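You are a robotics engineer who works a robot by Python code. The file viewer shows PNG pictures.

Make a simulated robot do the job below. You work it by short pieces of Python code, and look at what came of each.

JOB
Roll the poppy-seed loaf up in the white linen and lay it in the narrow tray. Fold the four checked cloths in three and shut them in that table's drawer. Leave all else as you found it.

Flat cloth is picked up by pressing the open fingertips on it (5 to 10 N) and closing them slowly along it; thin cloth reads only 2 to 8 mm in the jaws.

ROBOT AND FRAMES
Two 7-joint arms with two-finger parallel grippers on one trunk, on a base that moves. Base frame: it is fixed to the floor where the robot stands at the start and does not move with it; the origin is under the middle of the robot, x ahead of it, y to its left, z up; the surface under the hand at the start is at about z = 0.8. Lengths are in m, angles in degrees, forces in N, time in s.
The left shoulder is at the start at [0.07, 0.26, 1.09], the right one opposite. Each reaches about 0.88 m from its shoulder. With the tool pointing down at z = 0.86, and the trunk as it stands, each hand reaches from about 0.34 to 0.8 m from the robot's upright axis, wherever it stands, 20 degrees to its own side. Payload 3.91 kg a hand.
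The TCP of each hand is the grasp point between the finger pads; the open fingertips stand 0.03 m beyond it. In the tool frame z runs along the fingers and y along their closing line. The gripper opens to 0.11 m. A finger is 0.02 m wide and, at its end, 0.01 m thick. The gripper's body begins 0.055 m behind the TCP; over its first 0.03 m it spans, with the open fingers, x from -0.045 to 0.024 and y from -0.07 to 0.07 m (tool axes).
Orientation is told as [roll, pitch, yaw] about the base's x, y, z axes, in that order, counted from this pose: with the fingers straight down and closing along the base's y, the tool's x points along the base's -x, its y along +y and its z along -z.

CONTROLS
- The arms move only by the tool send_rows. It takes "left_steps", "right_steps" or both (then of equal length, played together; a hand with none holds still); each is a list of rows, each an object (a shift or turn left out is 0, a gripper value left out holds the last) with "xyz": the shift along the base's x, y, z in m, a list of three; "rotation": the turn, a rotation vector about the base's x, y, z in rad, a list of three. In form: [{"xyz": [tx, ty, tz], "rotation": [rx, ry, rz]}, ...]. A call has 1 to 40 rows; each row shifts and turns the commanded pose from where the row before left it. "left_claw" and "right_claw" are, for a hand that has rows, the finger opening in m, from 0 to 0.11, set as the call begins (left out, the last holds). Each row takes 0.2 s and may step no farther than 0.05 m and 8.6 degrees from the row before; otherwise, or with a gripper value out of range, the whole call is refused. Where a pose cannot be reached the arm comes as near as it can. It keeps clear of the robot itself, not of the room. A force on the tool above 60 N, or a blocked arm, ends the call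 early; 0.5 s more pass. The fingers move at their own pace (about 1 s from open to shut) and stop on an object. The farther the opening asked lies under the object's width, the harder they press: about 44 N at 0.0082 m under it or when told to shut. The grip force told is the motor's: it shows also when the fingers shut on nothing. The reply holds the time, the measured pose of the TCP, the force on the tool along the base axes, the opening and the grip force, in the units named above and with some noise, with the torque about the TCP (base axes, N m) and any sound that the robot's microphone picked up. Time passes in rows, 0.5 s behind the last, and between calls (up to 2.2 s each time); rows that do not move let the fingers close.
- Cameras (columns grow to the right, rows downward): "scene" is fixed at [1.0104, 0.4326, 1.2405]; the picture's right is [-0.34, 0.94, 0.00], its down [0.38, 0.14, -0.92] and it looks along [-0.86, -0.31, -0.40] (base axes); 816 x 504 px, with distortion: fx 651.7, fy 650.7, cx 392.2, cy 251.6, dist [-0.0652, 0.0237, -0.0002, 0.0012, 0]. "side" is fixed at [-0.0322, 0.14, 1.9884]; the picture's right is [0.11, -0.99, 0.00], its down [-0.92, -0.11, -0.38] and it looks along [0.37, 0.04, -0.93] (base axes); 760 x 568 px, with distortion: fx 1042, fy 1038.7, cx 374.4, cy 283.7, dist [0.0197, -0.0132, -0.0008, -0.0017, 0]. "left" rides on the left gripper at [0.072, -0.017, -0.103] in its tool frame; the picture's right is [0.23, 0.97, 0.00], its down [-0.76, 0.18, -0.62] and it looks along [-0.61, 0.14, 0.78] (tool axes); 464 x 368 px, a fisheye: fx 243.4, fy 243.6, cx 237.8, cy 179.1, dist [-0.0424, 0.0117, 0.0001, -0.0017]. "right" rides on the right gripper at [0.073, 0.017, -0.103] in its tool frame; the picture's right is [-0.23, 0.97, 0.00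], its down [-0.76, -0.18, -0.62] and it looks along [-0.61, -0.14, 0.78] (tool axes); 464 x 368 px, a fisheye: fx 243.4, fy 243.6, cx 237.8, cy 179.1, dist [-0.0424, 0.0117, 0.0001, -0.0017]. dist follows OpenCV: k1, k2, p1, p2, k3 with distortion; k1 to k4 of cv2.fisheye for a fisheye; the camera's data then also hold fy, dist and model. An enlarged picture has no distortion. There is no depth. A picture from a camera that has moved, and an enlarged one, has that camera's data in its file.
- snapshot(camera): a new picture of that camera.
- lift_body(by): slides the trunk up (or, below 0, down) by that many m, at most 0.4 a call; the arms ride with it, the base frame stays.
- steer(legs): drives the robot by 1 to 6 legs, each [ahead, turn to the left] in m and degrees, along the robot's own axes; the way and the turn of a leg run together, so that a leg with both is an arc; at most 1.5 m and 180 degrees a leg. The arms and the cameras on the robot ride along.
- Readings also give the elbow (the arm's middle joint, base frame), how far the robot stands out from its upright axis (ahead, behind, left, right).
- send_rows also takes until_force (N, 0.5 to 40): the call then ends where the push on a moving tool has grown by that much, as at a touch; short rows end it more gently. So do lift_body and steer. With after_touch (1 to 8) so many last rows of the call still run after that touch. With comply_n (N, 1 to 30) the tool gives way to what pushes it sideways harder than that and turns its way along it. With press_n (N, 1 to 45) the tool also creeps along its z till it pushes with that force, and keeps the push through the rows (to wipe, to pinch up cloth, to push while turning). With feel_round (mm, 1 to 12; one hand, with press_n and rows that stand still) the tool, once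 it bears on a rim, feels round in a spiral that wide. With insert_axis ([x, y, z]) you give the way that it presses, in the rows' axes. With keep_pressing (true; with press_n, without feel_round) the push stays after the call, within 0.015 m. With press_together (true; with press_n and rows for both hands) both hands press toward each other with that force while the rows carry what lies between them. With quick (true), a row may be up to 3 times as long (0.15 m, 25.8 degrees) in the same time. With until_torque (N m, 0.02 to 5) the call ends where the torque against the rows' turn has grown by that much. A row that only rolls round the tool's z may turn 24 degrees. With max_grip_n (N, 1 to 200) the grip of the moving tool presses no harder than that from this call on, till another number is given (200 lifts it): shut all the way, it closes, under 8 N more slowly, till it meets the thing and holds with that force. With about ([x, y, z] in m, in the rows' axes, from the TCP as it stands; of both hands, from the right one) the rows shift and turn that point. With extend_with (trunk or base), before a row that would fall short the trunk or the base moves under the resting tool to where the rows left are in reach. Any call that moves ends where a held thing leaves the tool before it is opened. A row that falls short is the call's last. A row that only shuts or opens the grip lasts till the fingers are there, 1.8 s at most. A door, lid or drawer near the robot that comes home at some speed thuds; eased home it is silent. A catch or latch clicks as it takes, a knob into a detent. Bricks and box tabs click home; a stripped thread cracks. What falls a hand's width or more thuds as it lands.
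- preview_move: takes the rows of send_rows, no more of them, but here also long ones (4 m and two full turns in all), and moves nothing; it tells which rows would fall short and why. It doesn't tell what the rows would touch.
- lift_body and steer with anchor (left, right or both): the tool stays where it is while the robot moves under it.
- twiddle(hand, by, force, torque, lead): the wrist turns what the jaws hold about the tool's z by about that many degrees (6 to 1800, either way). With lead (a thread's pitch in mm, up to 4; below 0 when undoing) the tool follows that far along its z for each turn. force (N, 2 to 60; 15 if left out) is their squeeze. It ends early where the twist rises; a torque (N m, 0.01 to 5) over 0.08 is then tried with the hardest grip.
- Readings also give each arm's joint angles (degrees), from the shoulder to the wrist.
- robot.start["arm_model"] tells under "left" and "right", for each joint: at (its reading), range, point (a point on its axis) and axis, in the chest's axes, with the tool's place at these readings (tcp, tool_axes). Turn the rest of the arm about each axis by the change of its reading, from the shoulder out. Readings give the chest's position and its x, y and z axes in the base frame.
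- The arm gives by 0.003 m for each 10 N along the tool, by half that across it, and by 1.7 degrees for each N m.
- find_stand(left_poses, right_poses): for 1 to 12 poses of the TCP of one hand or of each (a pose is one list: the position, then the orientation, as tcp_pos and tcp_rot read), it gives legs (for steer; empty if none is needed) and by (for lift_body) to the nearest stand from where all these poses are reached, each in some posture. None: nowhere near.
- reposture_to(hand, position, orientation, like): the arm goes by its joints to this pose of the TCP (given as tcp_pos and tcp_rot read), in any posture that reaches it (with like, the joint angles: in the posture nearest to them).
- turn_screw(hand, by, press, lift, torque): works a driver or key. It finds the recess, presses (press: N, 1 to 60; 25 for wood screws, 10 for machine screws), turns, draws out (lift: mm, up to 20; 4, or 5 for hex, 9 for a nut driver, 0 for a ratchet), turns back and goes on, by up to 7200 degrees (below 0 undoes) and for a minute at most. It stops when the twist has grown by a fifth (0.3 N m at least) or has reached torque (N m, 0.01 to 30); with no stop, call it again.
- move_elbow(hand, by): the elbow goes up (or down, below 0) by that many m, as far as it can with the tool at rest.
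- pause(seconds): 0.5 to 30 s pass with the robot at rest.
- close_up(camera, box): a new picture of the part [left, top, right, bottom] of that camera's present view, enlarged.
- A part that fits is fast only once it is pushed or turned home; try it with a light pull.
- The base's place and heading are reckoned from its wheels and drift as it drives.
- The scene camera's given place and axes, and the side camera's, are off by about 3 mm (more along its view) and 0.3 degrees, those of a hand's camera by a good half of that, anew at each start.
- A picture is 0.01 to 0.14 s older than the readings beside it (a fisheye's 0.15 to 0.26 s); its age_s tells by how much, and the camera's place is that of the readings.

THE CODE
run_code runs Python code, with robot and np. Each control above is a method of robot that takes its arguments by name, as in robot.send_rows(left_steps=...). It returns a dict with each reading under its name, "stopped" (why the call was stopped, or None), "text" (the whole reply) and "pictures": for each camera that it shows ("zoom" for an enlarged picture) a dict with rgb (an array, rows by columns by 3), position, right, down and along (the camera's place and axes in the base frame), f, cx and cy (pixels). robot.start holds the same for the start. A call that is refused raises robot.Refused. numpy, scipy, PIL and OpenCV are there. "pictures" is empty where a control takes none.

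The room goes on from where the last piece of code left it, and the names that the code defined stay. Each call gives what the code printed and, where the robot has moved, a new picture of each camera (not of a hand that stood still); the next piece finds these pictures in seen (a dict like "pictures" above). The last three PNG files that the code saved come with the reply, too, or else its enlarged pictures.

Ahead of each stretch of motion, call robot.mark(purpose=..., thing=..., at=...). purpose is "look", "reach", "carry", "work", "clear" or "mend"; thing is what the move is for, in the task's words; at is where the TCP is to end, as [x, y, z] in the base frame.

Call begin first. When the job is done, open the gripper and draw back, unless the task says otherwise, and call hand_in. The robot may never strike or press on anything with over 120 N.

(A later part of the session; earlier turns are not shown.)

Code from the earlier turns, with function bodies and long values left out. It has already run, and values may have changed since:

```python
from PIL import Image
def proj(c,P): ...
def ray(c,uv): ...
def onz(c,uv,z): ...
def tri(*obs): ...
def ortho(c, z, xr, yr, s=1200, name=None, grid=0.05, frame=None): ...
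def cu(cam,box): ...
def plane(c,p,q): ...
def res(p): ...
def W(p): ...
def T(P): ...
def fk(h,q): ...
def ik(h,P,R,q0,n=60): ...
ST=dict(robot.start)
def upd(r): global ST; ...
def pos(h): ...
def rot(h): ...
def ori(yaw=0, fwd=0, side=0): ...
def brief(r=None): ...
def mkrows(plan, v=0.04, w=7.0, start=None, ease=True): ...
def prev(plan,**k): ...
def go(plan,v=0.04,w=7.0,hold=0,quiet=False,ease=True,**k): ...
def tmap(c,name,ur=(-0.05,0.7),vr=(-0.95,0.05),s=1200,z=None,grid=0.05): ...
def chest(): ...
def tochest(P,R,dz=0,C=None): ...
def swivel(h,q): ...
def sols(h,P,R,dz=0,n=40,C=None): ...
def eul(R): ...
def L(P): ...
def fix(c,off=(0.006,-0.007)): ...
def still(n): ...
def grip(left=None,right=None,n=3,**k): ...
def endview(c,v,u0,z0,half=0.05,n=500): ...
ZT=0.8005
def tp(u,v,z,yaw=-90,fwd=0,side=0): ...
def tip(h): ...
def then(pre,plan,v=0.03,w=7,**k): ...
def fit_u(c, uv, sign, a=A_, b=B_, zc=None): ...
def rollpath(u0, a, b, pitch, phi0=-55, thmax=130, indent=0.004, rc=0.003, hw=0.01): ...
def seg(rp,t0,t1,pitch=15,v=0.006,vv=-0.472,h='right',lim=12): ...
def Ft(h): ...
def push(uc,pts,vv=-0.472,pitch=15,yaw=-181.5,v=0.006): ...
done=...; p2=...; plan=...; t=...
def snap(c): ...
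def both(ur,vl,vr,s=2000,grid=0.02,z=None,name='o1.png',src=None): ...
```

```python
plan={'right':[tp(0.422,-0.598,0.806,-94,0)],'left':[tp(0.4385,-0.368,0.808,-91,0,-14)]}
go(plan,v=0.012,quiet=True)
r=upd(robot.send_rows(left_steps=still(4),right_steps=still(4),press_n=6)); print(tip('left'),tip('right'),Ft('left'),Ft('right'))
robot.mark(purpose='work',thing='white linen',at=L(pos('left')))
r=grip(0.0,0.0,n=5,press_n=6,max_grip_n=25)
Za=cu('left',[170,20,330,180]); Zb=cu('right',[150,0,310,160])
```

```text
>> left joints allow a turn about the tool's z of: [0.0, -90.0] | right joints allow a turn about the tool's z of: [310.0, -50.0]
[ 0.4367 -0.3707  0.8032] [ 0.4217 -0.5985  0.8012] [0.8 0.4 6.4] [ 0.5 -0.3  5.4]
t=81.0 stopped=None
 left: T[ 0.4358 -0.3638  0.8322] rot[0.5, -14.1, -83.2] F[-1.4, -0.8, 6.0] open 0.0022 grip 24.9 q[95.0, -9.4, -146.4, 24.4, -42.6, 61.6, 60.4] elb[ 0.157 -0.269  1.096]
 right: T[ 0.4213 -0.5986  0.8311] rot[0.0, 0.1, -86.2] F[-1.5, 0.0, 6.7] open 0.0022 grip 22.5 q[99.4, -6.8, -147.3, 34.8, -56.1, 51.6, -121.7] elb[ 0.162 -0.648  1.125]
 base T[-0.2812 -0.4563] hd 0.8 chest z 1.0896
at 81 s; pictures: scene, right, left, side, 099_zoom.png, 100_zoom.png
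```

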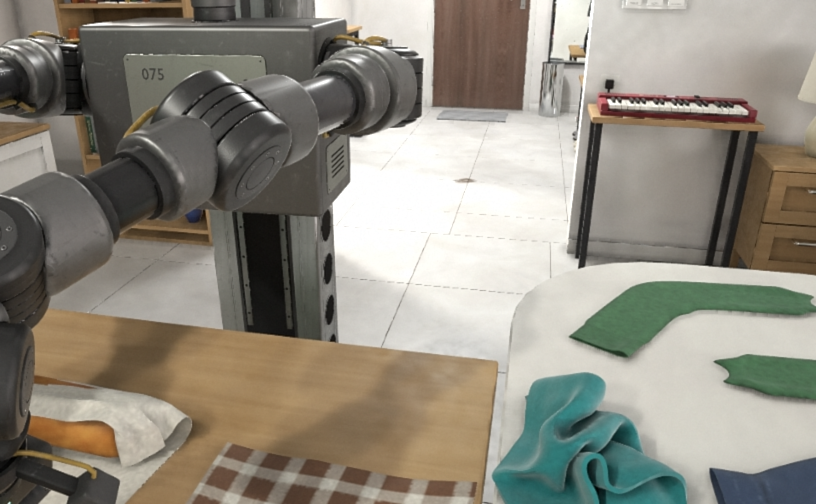

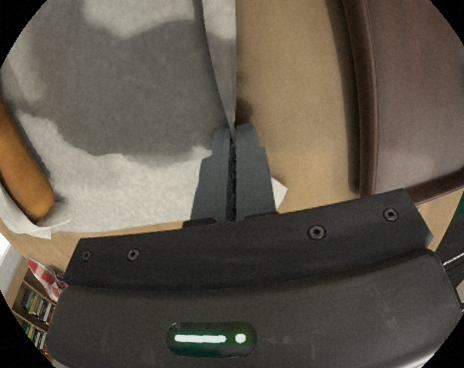

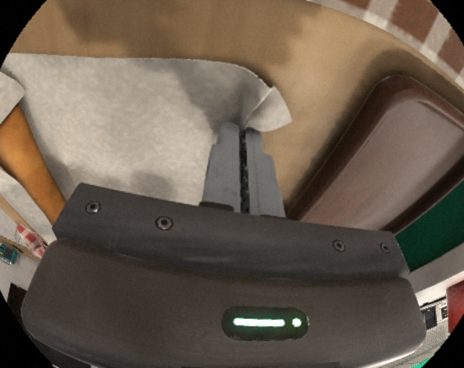

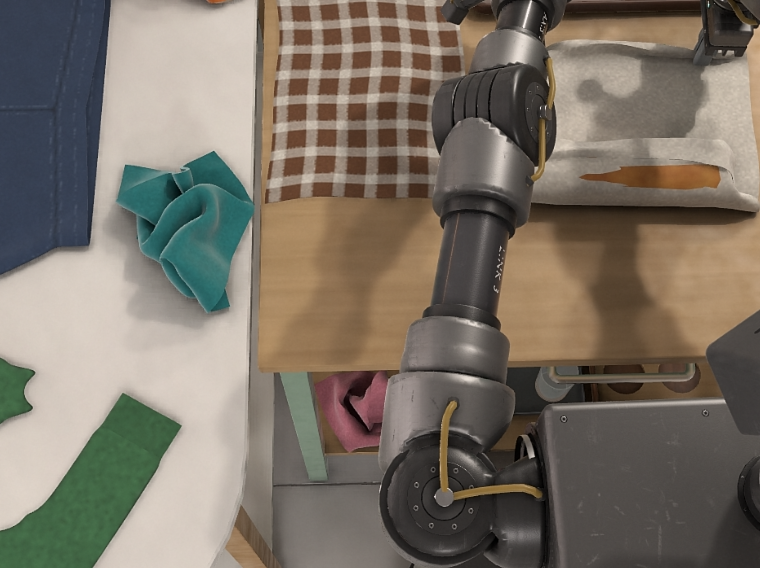

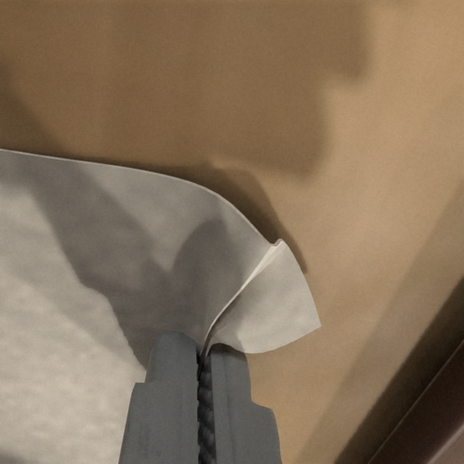

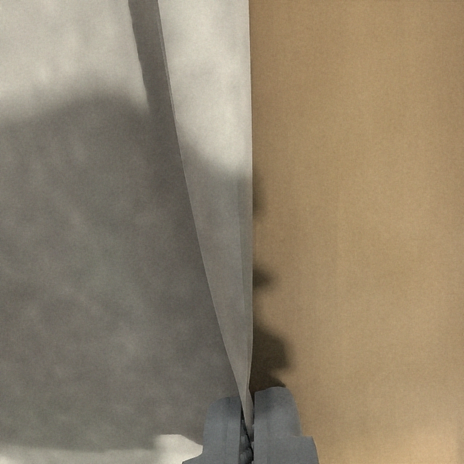

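```python
pts=[(0.186,0.825,0,-13),(0.168,0.862,0,-11),(0.125,0.915,0,-7),(0.05,0.953,3,-3),(-0.021,0.938,18,0),(-0.060,0.90,30,0),(-0.075,0.858,38,0),(-0.069,0.826,40,0)]
plan={'left':[tp(0.249+du,-0.371,z,-92,f,s) for du,z,f,s in pts],'right':[tp(0.236+du,-0.597,z,-94,f) for du,z,f,s in pts]}
t=robot.preview_move(**mkrows(plan,v=0.02,w=5))['text']; print(t)
if 'short' not in t:
    robot.mark(purpose='work',thing='white linen',at=L(plan['left'][-1][0]))
    r=go(plan,v=0.02,w=5)
    Za=cu('scene',[0,320,240,480]); Zc=cu('side',[480,100,760,300])
```

```text
right hand would fall short: row 21, 22 (row 21: joint 3, 4 at its end (1 is at the shoulder); short by 0.011 m and 2.0 degrees; the last pose is in reach with the trunk moved by 0.05 m; with extend_with the robot looks for a place from which the rows are in reach)
at 81 s; pictures: scene, side
```

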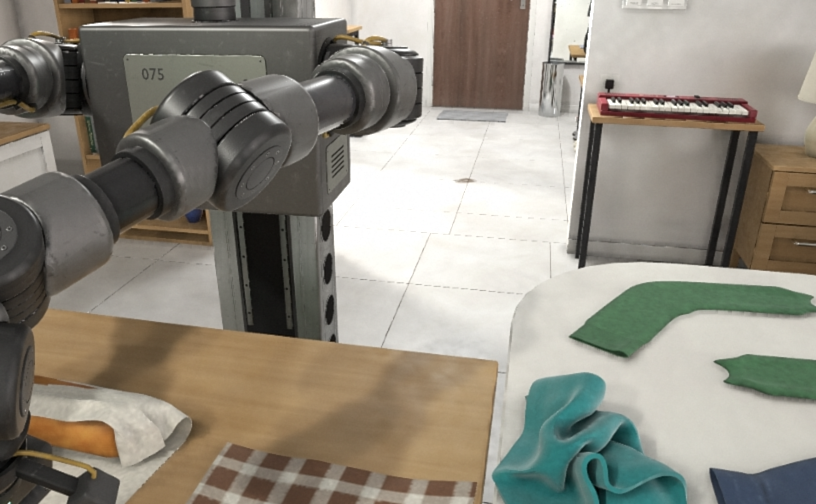

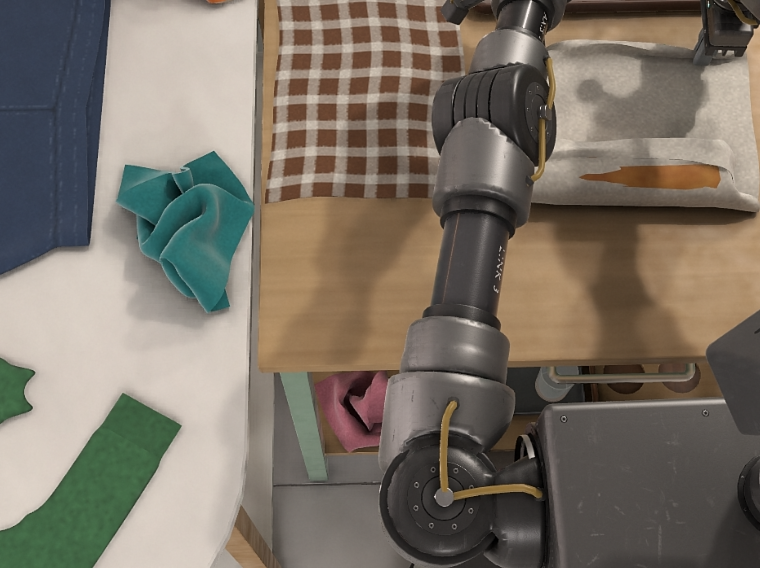

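```python
def ok(plan,**k):
    t=robot.preview_move(**mkrows(plan,**k))['text']; print(t); return 'short' not in t
pts=[(0.186,0.825,0,-13),(0.168,0.862,0,-11),(0.125,0.915,0,-7),(0.05,0.953,3,-3),(-0.021,0.938,13,0),(-0.060,0.90,21,0),(-0.075,0.858,25,0),(-0.069,0.826,25,0)]
plan={'left':[tp(0.249+du,-0.371,z,-92,f,s) for du,z,f,s in pts],'right':[tp(0.236+du,-0.597,z,-94,f) for du,z,f,s in pts]}
if ok(plan,v=0.02,w=5):
    robot.mark(purpose='work',thing='white linen',at=L(plan['left'][-1][0]))
    r=go(plan,v=0.02,w=5)
    Za=cu('scene',[0,320,240,480]); Zc=cu('side',[480,100,760,300])
```

```text
every row is in reach
t=86.1 stopped=None
 left: T[ 0.1683 -0.371   0.8502] rot[24.6, 1.1, -83.7] F[-0.4, -1.0, 0.2] open 0.0022 grip 25.2 q[114.2, 2.4, -118.4, 128.1, -67.2, -17.5, 119.6] elb[ 0.136 -0.201  1.231]
 right: T[ 0.1545 -0.5972  0.8498] rot[24.9, 1.7, -85.5] F[0.8, 0.9, 0.4] open 0.002 grip 22.0 q[113.3, 12.1, -119.6, 138.3, -70.5, -22.8, -52.7] elb[ 0.142 -0.763  1.224]
 base T[-0.2812 -0.4563] hd 0.8 chest z 1.0895
  >> left joints allow a turn about the tool's z of: [290.0, -50.0] | right joints allow a turn about the tool's z of: [220.0, -120.0]
at 86 s; pictures: scene, right, left, side, 106_zoom.png, 107_zoom.png
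```

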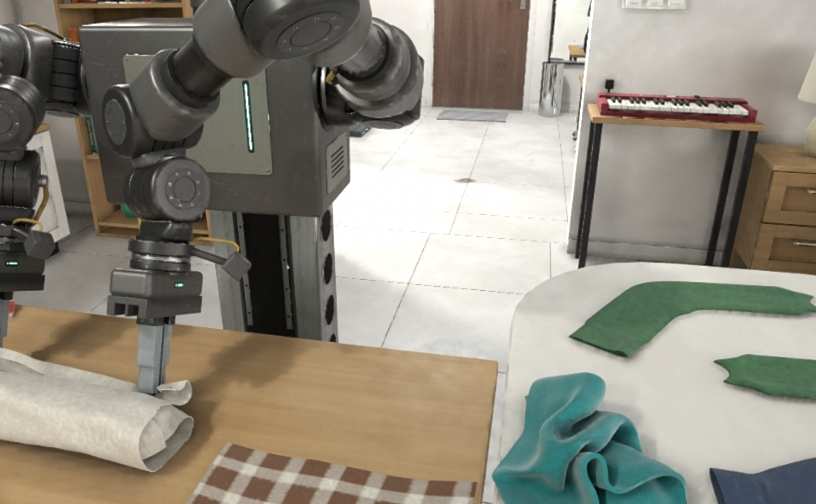

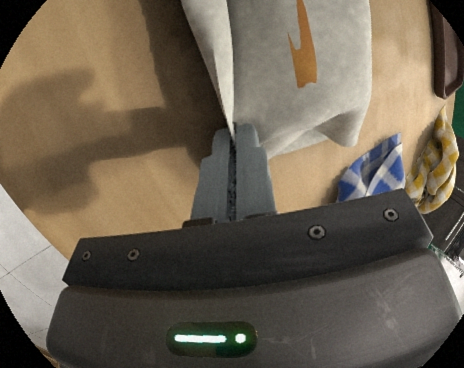

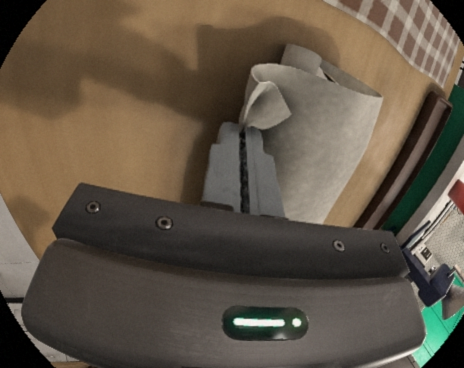

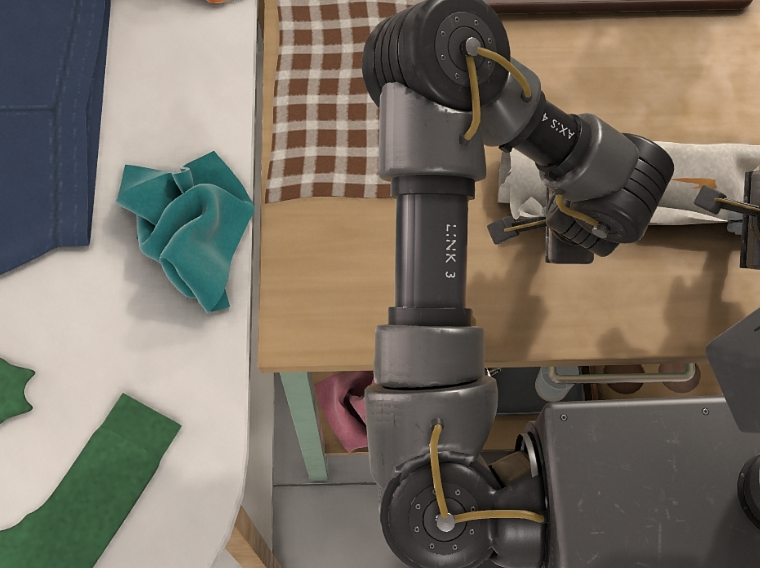

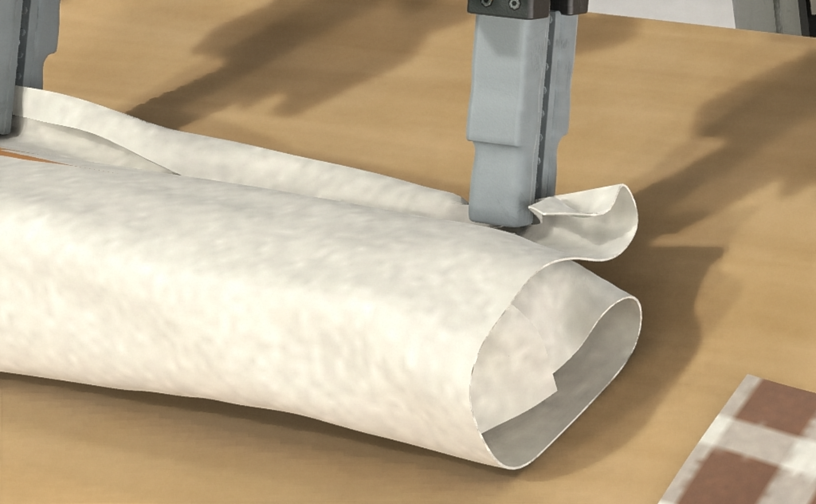

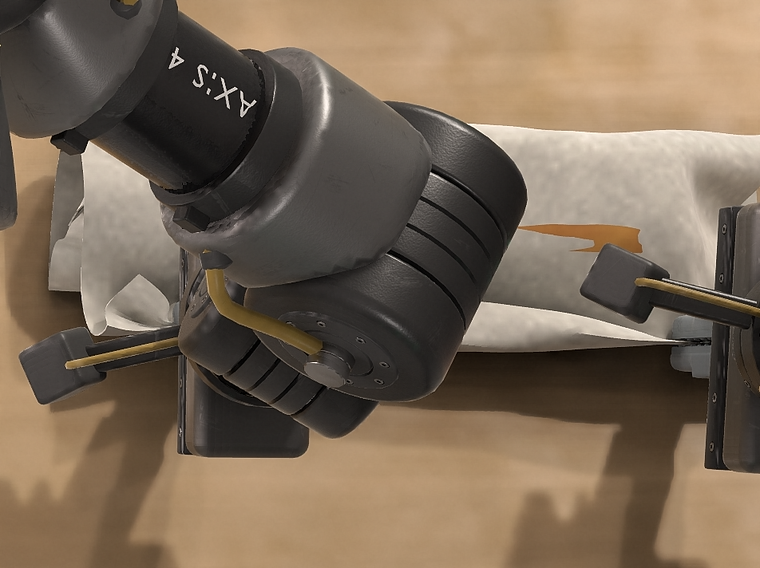

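```python
robot.mark(purpose='clear',thing='white linen',at=L(tp(0.15,-0.37,0.87,-92,15)[0]))
plan={'left':[tp(0.168,-0.371,0.827,-92,24),tp(0.160,-0.371,0.835,-92,20),tp(0.155,-0.365,0.875,-92,12)],'right':[tp(0.155,-0.597,0.827,-94,24),tp(0.147,-0.597,0.835,-94,20),tp(0.145,-0.59,0.875,-94,12)]}
r=then(1,plan,v=[0.005,0.008,0.025],left_claw=0.03,right_claw=0.03)
plan={'left':[tp(0.17,-0.30,0.915,-91,4,-6),tp(0.22,-0.20,0.93,-90,0,-15)],'right':[tp(0.18,-0.55,0.905,-93,4),tp(0.24,-0.48,0.91,-93,0)]}
if ok(plan):
    robot.mark(purpose='reach',thing='poppy-seed loaf in the white linen',at=L(W([0.24,-0.48,0.84])))
    r=go(plan,v=0.03,right_claw=0.11)
Za=cu('scene',[0,330,240,490]); Zc=cu('side',[480,100,760,300])
```

```text
t=88.8 stopped=None
 left: T[ 0.1485 -0.3646  0.9045] rot[12.3, 0.2, -83.8] F[-0.3, -0.6, -0.4] open 0.0301 grip 0.0 q[120.7, 9.5, -112.3, 126.8, -63.8, 3.5, 111.9] elb[ 0.115 -0.156  1.273]
 right: T[ 0.1389 -0.5901  0.9044] rot[11.9, 0.9, -85.7] F[0.4, -0.3, -0.3] open 0.03 grip 0.2 q[121.2, 17.7, -113.1, 134.0, -65.3, 1.9, -62.4] elb[ 0.114 -0.798  1.27 ]
 base T[-0.2812 -0.4563] hd 0.8 chest z 1.0898
every row is in reach
t=90.9 stopped=None
 left: T[ 0.22   -0.1915  0.9588] rot[0.0, -14.9, -82.1] F[-0.3, -0.2, 0.7] open 0.0301 grip 0.2 q[124.1, 41.8, -118.5, 108.7, -62.7, 28.3, 68.5] elb[0.038 0.041 1.246]
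 right: T[ 0.2398 -0.4793  0.9399] rot[0.0, -0.2, -85.0] F[-0.1, -0.1, 0.0] open 0.1097 grip 0.0 q[119.2, 1.2, -114.2, 90.1, -66.7, 29.1, -87.6] elb[ 0.127 -0.69   1.264]
 base T[-0.2812 -0.4563] hd 0.8 chest z 1.0898
  >> left joints allow a turn about the tool's z of: [240.0, -100.0] | right joints allow a turn about the tool's z of: [260.0, -100.0]
at 91 s; pictures: scene, right, left, side, 112_zoom.png, 113_zoom.png
```

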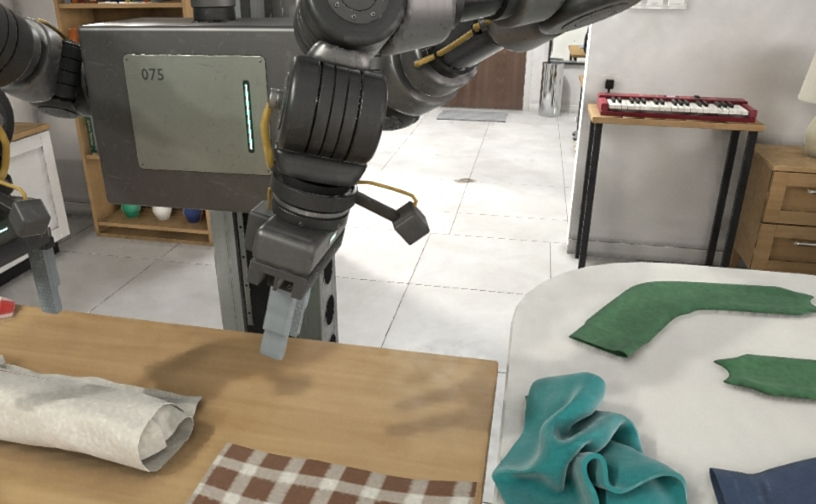

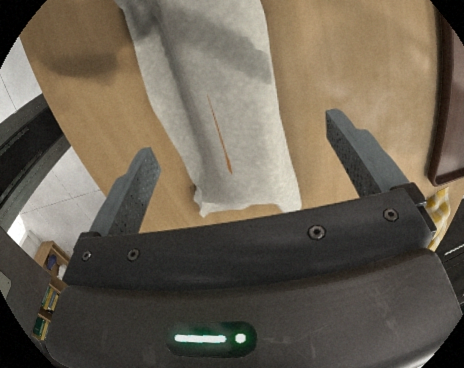

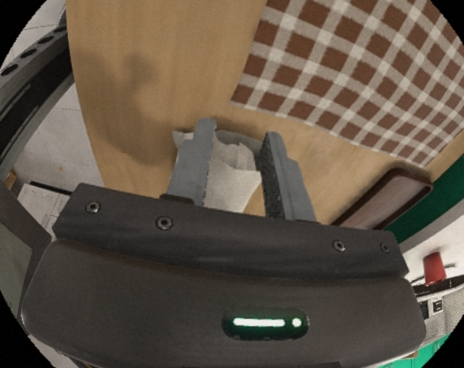

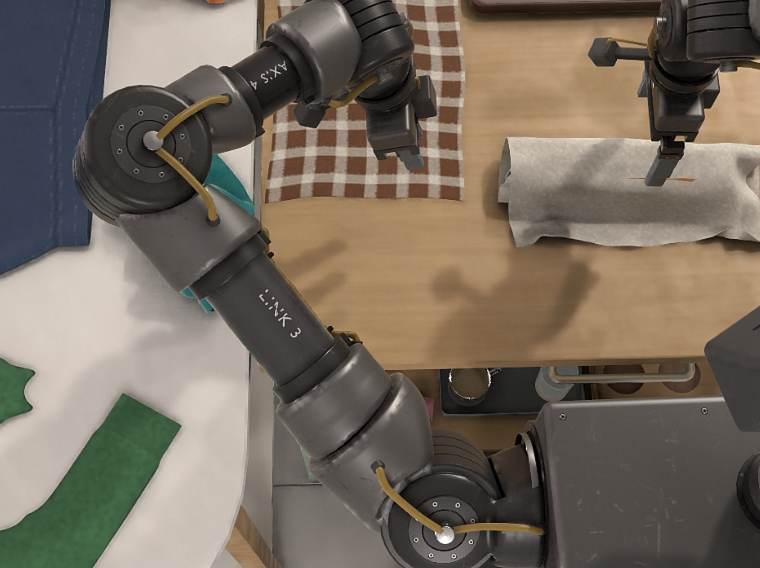

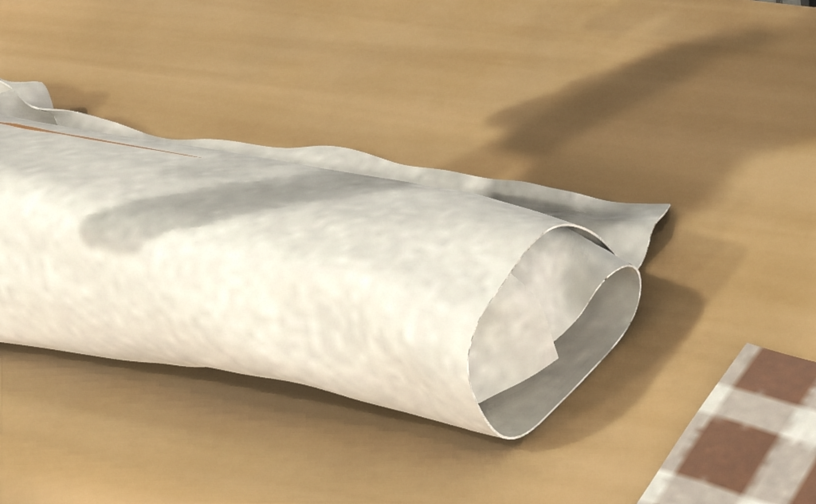

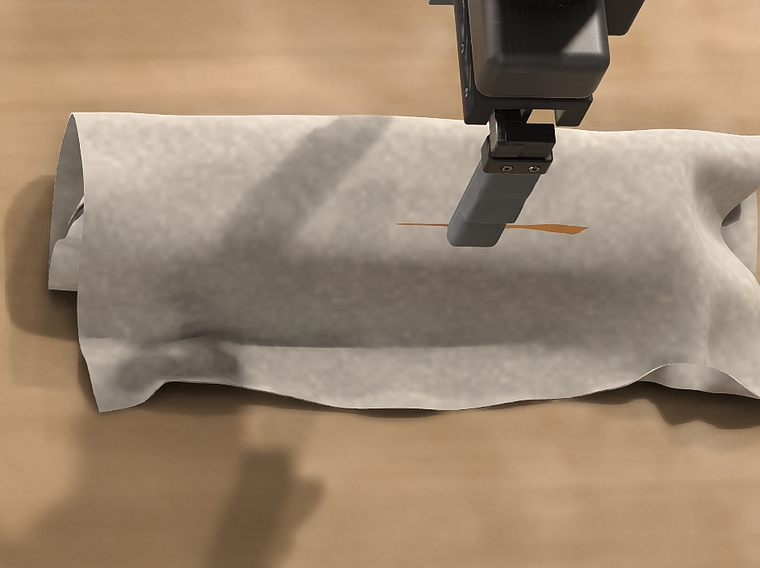

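```python
print([fit_u(fix(Zc),uv,-1) for uv in[(200,114),(400,116),(600,130)]],[fit_u(fix(Za),uv,-1) for uv in[(10,344),(200,367)]], T(onz(fix(Zc),(690,200),0.85)))
go({'right':[tp(0.242,-0.473,0.87,-93,0),tp(0.242,-0.473,0.809,-93,0)]},v=0.02,quiet=True); print(Ft('right'))
robot.mark(purpose='carry',thing='poppy-seed loaf in the white linen',at=L(W([0.569,-0.488,0.843])))
grip(right=0.0,n=5,max_grip_n=8)
if 0.05<ST['right_opening']<0.09:
    go({'right':[tp(0.245,-0.473,0.84,-93,0),tp(0.27,-0.478,0.885,-93,0)]},v=0.02)
Za=cu('scene',[0,300,240,490])
```

```text
[(np.float64(0.2457), -0.382), (np.float64(0.2422), -0.476), (np.float64(0.2324), -0.568)] [(np.float64(0.2503), -0.472), (np.float64(0.2471), -0.407)] [ 0.225  -0.5961  0.85  ]
  >> right joints allow a turn about the tool's z of: [260.0, -100.0]
[ 0.1 -0.1  0.2]
t=96.3 stopped=None
 left: T[ 0.22   -0.192   0.9586] rot[0.1, -14.8, -82.1] F[-0.2, -0.6, 0.3] open 0.0301 grip 0.0 q[124.1, 41.7, -118.5, 108.7, -62.7, 28.1, 68.6] elb[0.039 0.04  1.246]
 right: T[ 0.2424 -0.4734  0.839 ] rot[-0.2, 0.3, -85.0] F[-0.6, -0.3, 0.2] open 0.0749 grip 6.3 q[108.3, -0.3, -118.0, 88.9, -61.9, 19.0, -86.7] elb[ 0.154 -0.68   1.195]
 base T[-0.2812 -0.4563] hd 0.8 chest z 1.0898
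t=98.0 stopped=None
 left: T[ 0.2205 -0.192   0.9584] rot[0.0, -14.8, -82.1] F[-0.2, -0.8, 0.5] open 0.0301 grip 0.0 q[124.2, 41.7, -118.5, 108.7, -62.8, 28.2, 68.6] elb[0.039 0.04  1.246]
 right: T[ 0.2704 -0.4784  0.9154] rot[0.3, -0.2, -84.5] F[0.0, -0.1, -4.4] open 0.0746 grip 7.6 q[116.5, -1.2, -118.5, 82.8, -64.5, 29.5, -92.8] elb[ 0.134 -0.675  1.245]
 base T[-0.2812 -0.4563] hd 0.8 chest z 1.0894
  >> right joints allow a turn about the tool's z of: [270.0, -90.0]
at 98 s; pictures: scene, right, side, 118_zoom.png
```

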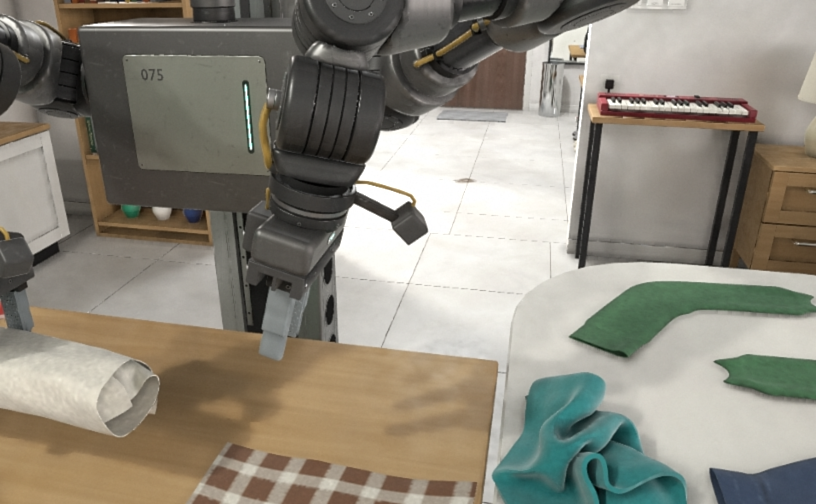

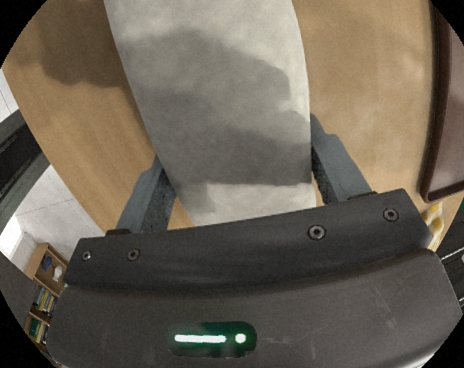

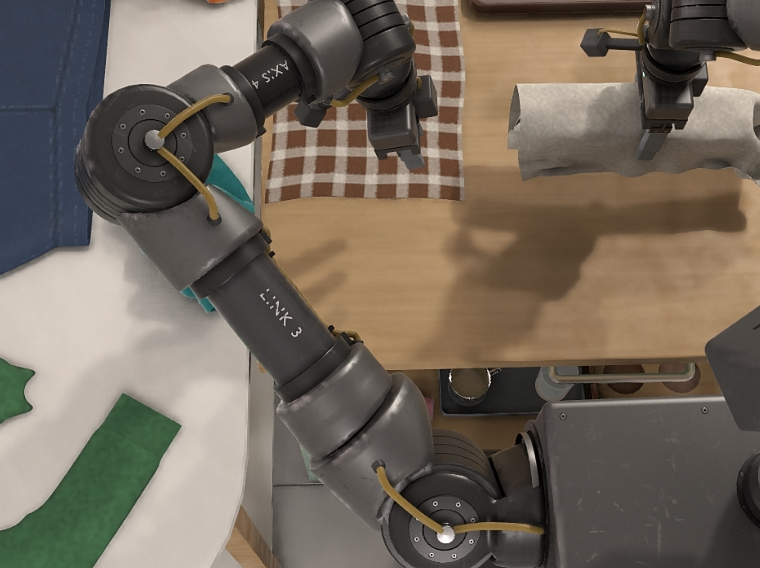

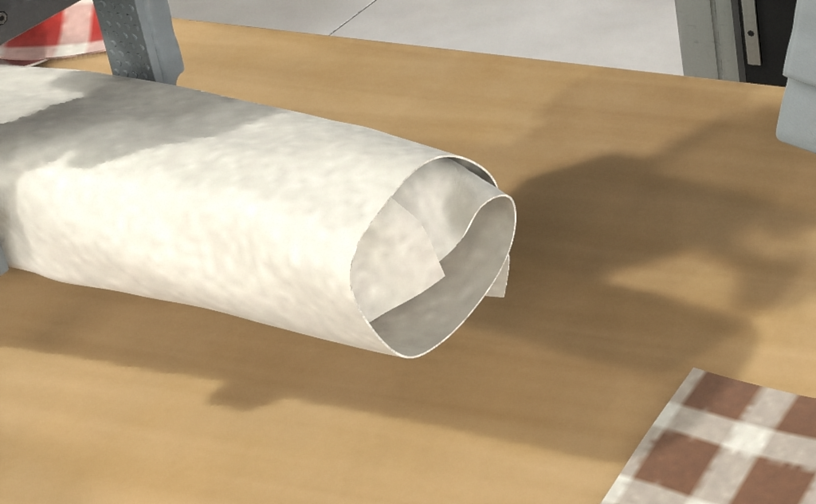

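```python
print('tail tip',T(tri((fix(Za),(505,296)),(fix(seen['side']),(520,178)))[0]))
r=upd(robot.steer(legs=[[0,44]],anchor='right')); brief()
plan={'right':[tp(0.36,-0.483,0.895,-150,0),tp(0.46,-0.487,0.895,-235,0),tp(0.525,-0.488,0.88,-270,0),tp(0.569,-0.488,0.812,-270,0)]}
ok(plan)
```

```text
tail tip [ 0.2295 -0.3347  0.832 ]
t=105.9 stopped=None
 left: T[-0.1041  0.084   0.9581] rot[-0.3, -14.9, -37.9] F[-0.1, -0.5, 0.9] open 0.0301 grip 0.1 q[123.5, 41.7, -117.6, 108.3, -63.5, 28.5, 68.2] elb[-0.396  0.125  1.244]
 right: T[ 0.2701 -0.4762  0.9149] rot[0.1, -0.3, -84.6] F[0.0, 0.2, -4.3] open 0.0746 grip 8.6 q[134.2, 62.4, -127.5, 132.7, -79.6, 15.9, -67.3] elb[ 0.289 -0.711  1.213]
 base T[-0.2834 -0.454 ] hd 44.7 chest z 1.0893
every row is in reach
at 106 s; pictures: scene, left, side
```

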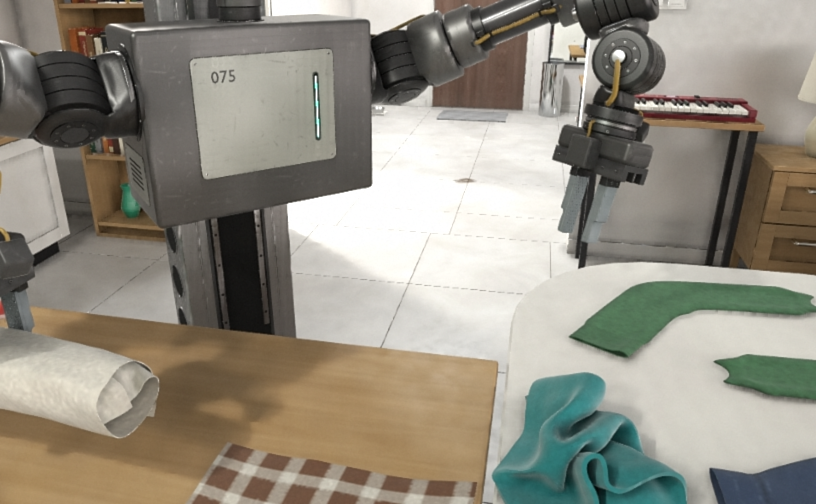

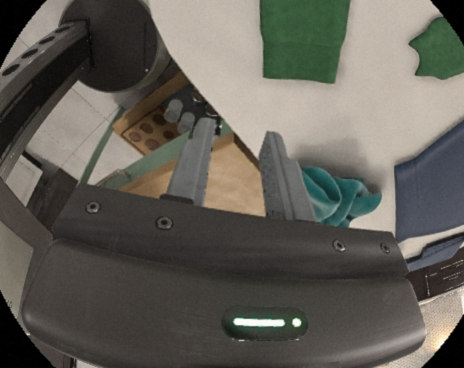

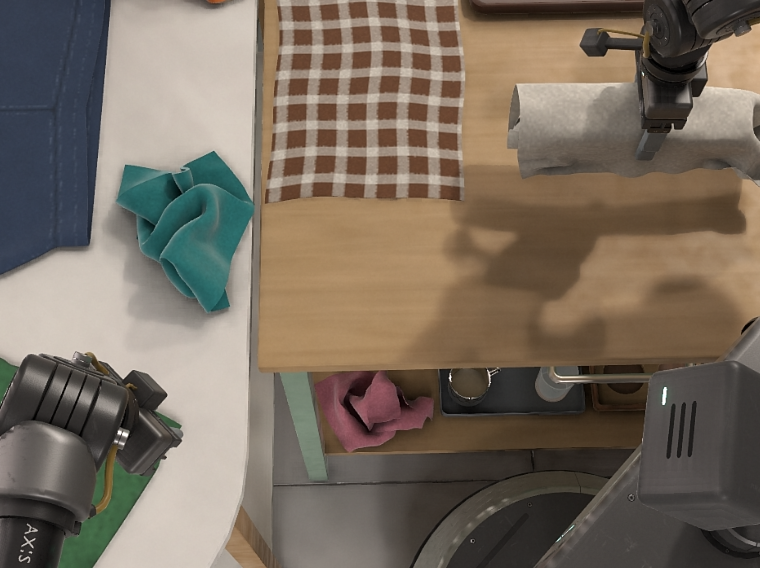

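```python
plan={'right':[tp(0.36,-0.483,0.897,-150,0),tp(0.46,-0.49,0.897,-235,0),tp(0.52,-0.493,0.88,-270,0)]}
r=go(plan,v=0.03,w=7)
Zb=cu('right',[0,0,464,230])
tmap(snap('right'),'o1.png',(0.4,0.7),(-0.75,-0.25),2000,z=0.82,grid=0.02)
```

```text
t=112.6 stopped=None
 left: T[-0.1039  0.0838  0.9582] rot[-0.3, -14.9, -37.9] F[-0.3, -0.7, 0.5] open 0.0301 grip 0.1 q[123.5, 41.7, -117.7, 108.3, -63.5, 28.5, 68.3] elb[-0.396  0.125  1.244]
 right: T[ 0.5194 -0.4929  0.9102] rot[0.1, 0.0, 98.1] F[0.0, 0.2, -4.3] open 0.0751 grip 11.3 q[117.6, 51.1, -131.3, 60.8, -81.7, 24.0, 50.1] elb[ 0.316 -0.622  1.19 ]
 base T[-0.2834 -0.454 ] hd 44.7 chest z 1.0893
  >> right joints allow a turn about the tool's z of: [120.0, -220.0]
at 113 s; pictures: scene, right, side, o1.png
```

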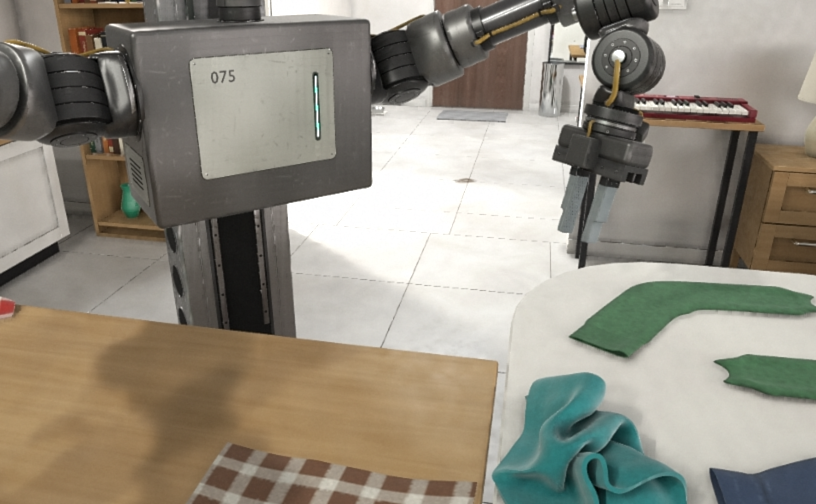

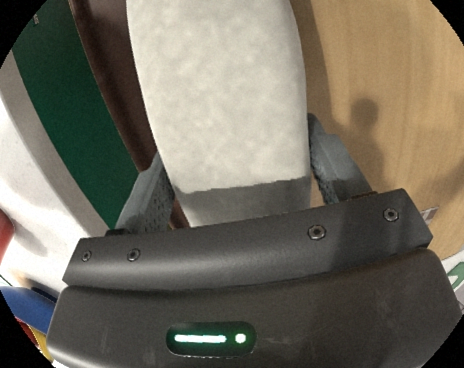

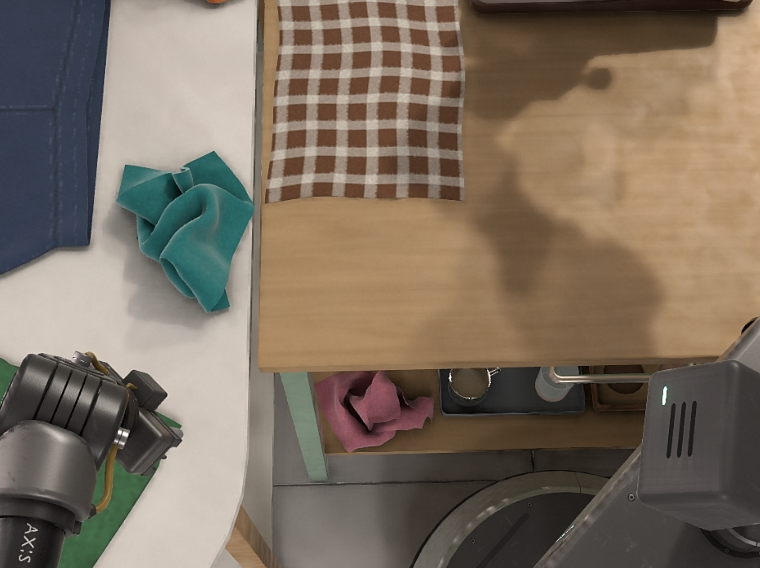

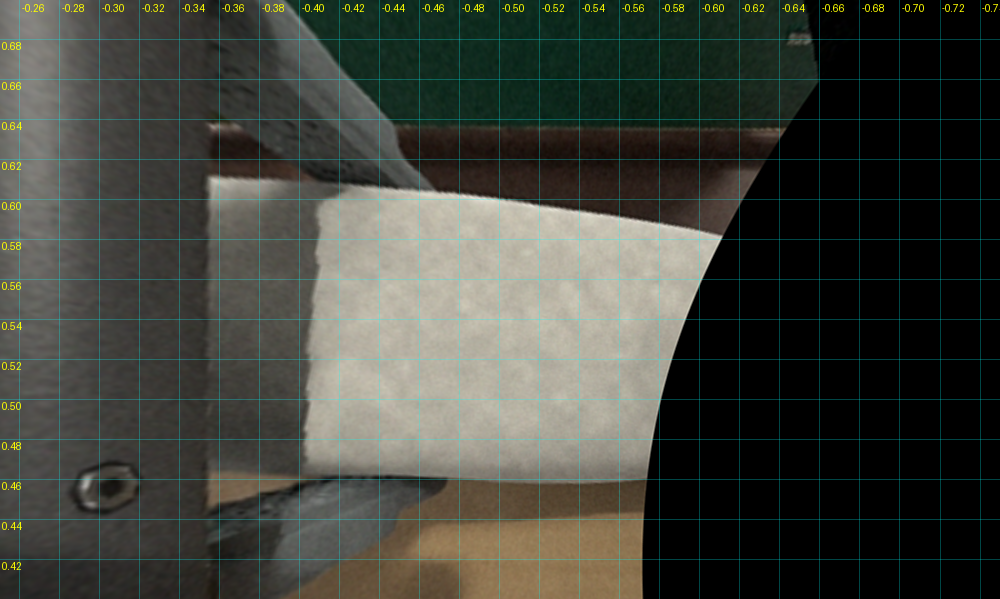

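```python
r=go({'right':[tp(0.524,-0.493,0.858,-268.5,0),tp(0.547,-0.493,0.845,-268.5,0),tp(0.562,-0.493,0.832,-268.5,0),tp(0.567,-0.493,0.824,-268.5,0)]},v=0.01,quiet=True); print(tip('right'),Ft('right'))
r=go({'right':[tp(0.569,-0.493,0.816,-268.5,0),tp(0.569,-0.493,0.808,-268.5,0)]},v=0.003,until_force=4.0,ease=False); print(tip('right'),Ft('right'))
```

```text
>> right joints allow a turn about the tool's z of: [140.0, -220.0]
[ 0.5668 -0.4932  0.8244] [-0.4  0.1 -3.7]
t=118.4 stopped=stopped in row 3 (right hand): the force on the tool changed by as much as was asked; the commanded pose now lies on the row's line, as far along as the tool got
 left: T[-0.104   0.0838  0.9582] rot[-0.3, -14.9, -37.9] F[-0.4, -0.7, 0.6] open 0.0301 grip 0.1 q[123.5, 41.7, -117.7, 108.3, -63.5, 28.5, 68.3] elb[-0.396  0.125  1.243]
 right: T[ 0.5683 -0.4932  0.8516] rot[-0.1, 0.0, 99.4] F[0.1, 0.0, -3.3] open 0.0748 grip 8.7 q[103.6, 41.9, -137.9, 35.9, -73.9, 36.9, 38.7] elb[ 0.325 -0.552  1.137]
 base T[-0.2834 -0.454 ] hd 44.7 chest z 1.0893
  >> right joints allow a turn about the tool's z of: [150.0, -210.0] | stopped in row 3 (right hand): the force on the tool changed by as much as was asked; the commanded pose now lies on the row's line, as far along as the tool got
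[ 0.5683 -0.4932  0.8216] [ 0.1 -0.  -3.3]
at 118 s; pictures: scene, right, side
```

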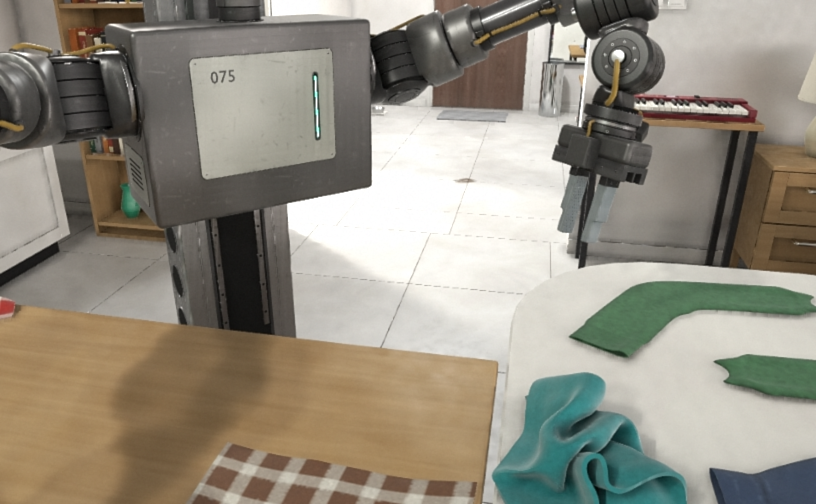

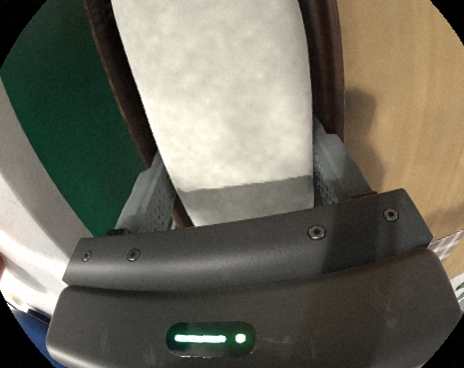

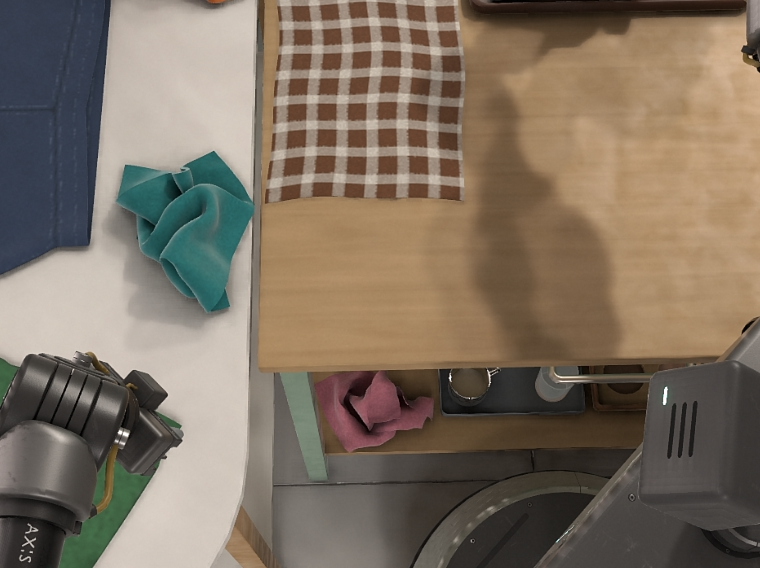

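```python
robot.mark(purpose='clear',thing='poppy-seed loaf in the white linen',at=L(tp(0.565,-0.5,0.90,-268.5)[0]))
plan={'right':[tp(0.568,-0.493,0.85,-268.5,0),tp(0.565,-0.497,0.895,-268.5,0)]}
r=then(3,plan,v=0.02,right_claw=0.096)
plan={'right':[tp(0.55,-0.62,0.95,-269,0),tp(0.52,-0.77,0.98,-270,0)]}
if ok(plan):
    robot.mark(purpose='reach',thing='yellow checked cloth',at=L(plan['right'][-1][0]))
    r=go(plan,v=0.04,right_claw=0.11,max_grip_n=25)
tmap(snap('right'),'o1.png',(0.15,0.7),(-1.0,-0.35),1800,z=0.81,grid=0.05)
```

```text
t=121.6 stopped=None
 left: T[-0.1043  0.0839  0.9583] rot[-0.3, -15.0, -37.9] F[-0.2, -0.5, 0.6] open 0.0301 grip 0.1 q[123.5, 41.7, -117.6, 108.3, -63.5, 28.5, 68.3] elb[-0.396  0.125  1.244]
 right: T[ 0.5652 -0.4975  0.924 ] rot[0.3, 0.0, 99.9] F[0.1, 0.1, -0.1] open 0.0958 grip 0.0 q[108.9, 37.2, -147.4, 27.7, -82.6, 47.2, 28.8] elb[ 0.318 -0.529  1.166]
 base T[-0.2834 -0.454 ] hd 44.7 chest z 1.0893
right hand would fall short: row 3, 4, 5, 6, 7, 8, 9 (row 3: joint 3, 5 at its end (1 is at the shoulder); short by 0.025 m and 1.0 degrees; another posture of the arm reaches the last pose; with extend_with the robot looks for a place from which the rows are in reach)
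at 122 s; pictures: scene, right, side, o1.png
```

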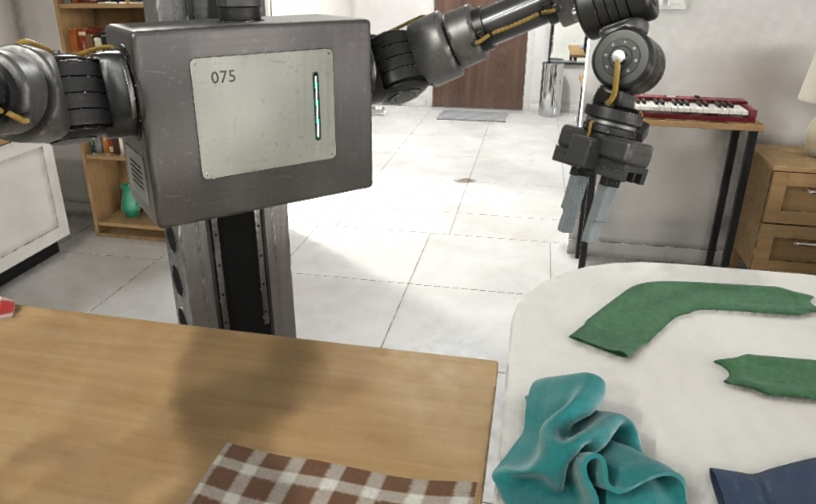

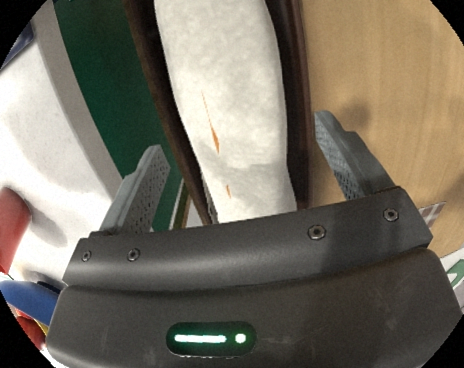

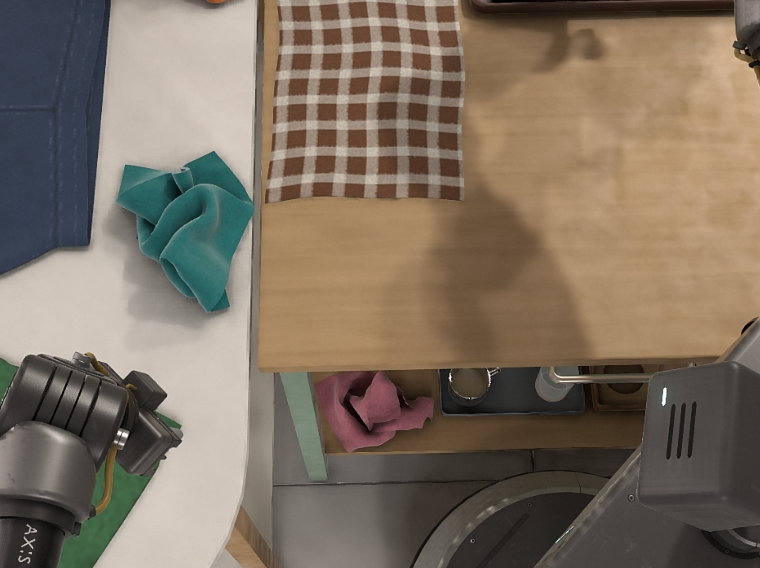

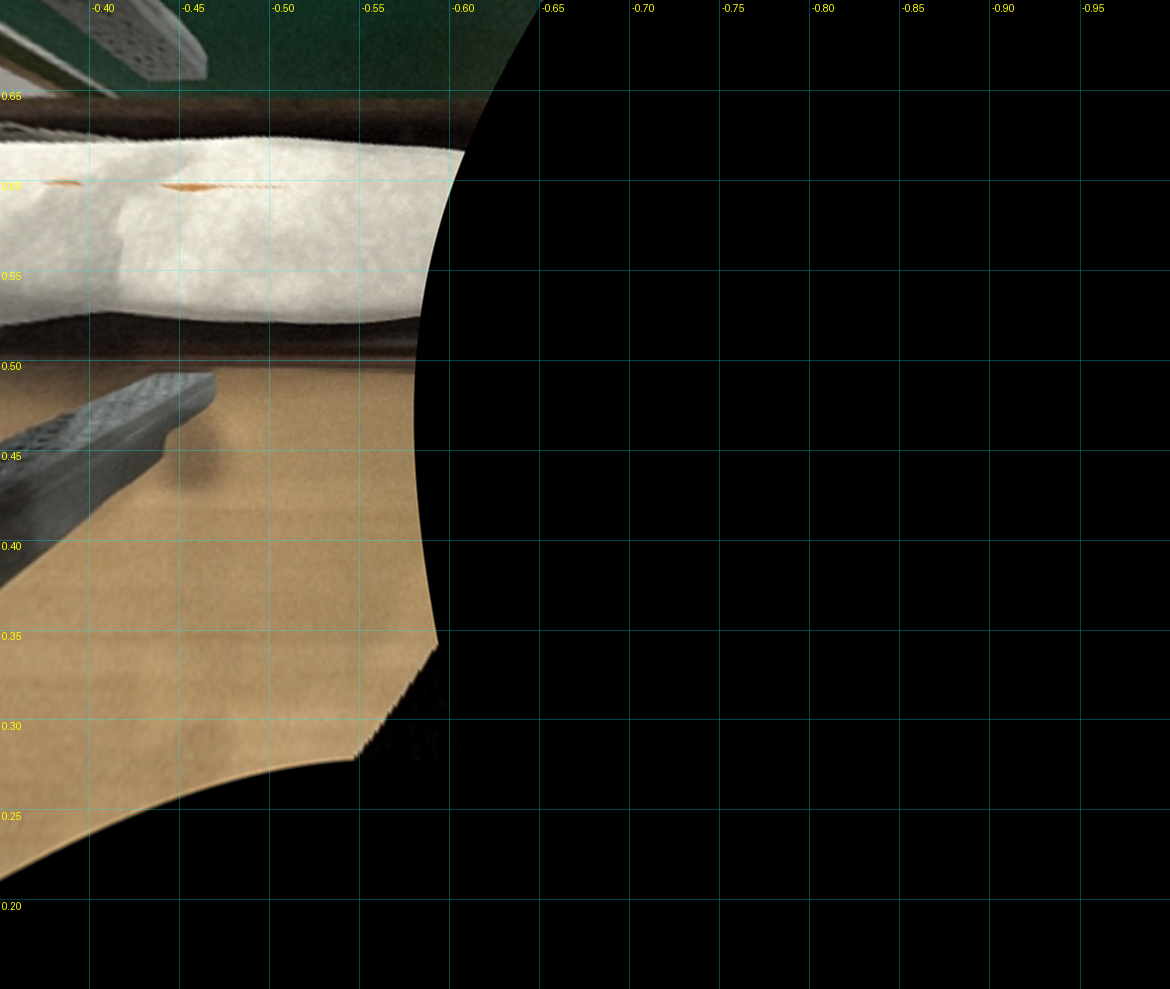

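```python
for cand in [[tp(0.53,-0.60,0.93,-269,10),tp(0.50,-0.79,0.95,-270,15)],[tp(0.51,-0.60,0.93,-269,15),tp(0.48,-0.79,0.95,-270,25)],[tp(0.49,-0.58,0.93,-269,15),tp(0.45,-0.79,0.95,-270,25)]]:
    plan={'right':cand}
    if ok(plan):
        robot.mark(purpose='reach',thing='yellow checked cloth',at=L(plan['right'][-1][0]))
        r=go(plan,v=0.04,right_claw=0.11,max_grip_n=25); break
tmap(snap('right'),'o1.png',(0.15,0.7),(-1.0,-0.35),1800,z=0.81,grid=0.05)
```

```text
right hand would fall short: row 5, 6, 7, 8, 9 (row 5: joint 3, 5 at its end (1 is at the shoulder); short by 0.029 m and 1.0 degrees; another posture of the arm reaches the last pose; with extend_with the robot looks for a place from which the rows are in reach)
right hand would fall short: row 5, 6, 7, 8, 9 (row 5: joint 3, 5 at its end (1 is at the shoulder); short by 0.04 m and 2.0 degrees; another posture of the arm reaches the last pose; with extend_with the robot looks for a place from which the rows are in reach)
right hand would fall short: row 5, 6, 7, 8, 9, 10 (row 5: joint 3, 5 at its end (1 is at the shoulder); short by 0.032 m and 2.0 degrees; another posture of the arm reaches the last pose; with extend_with the robot looks for a place from which the rows are in reach)
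at 122 s; pictures: scene, side, o1.png
```

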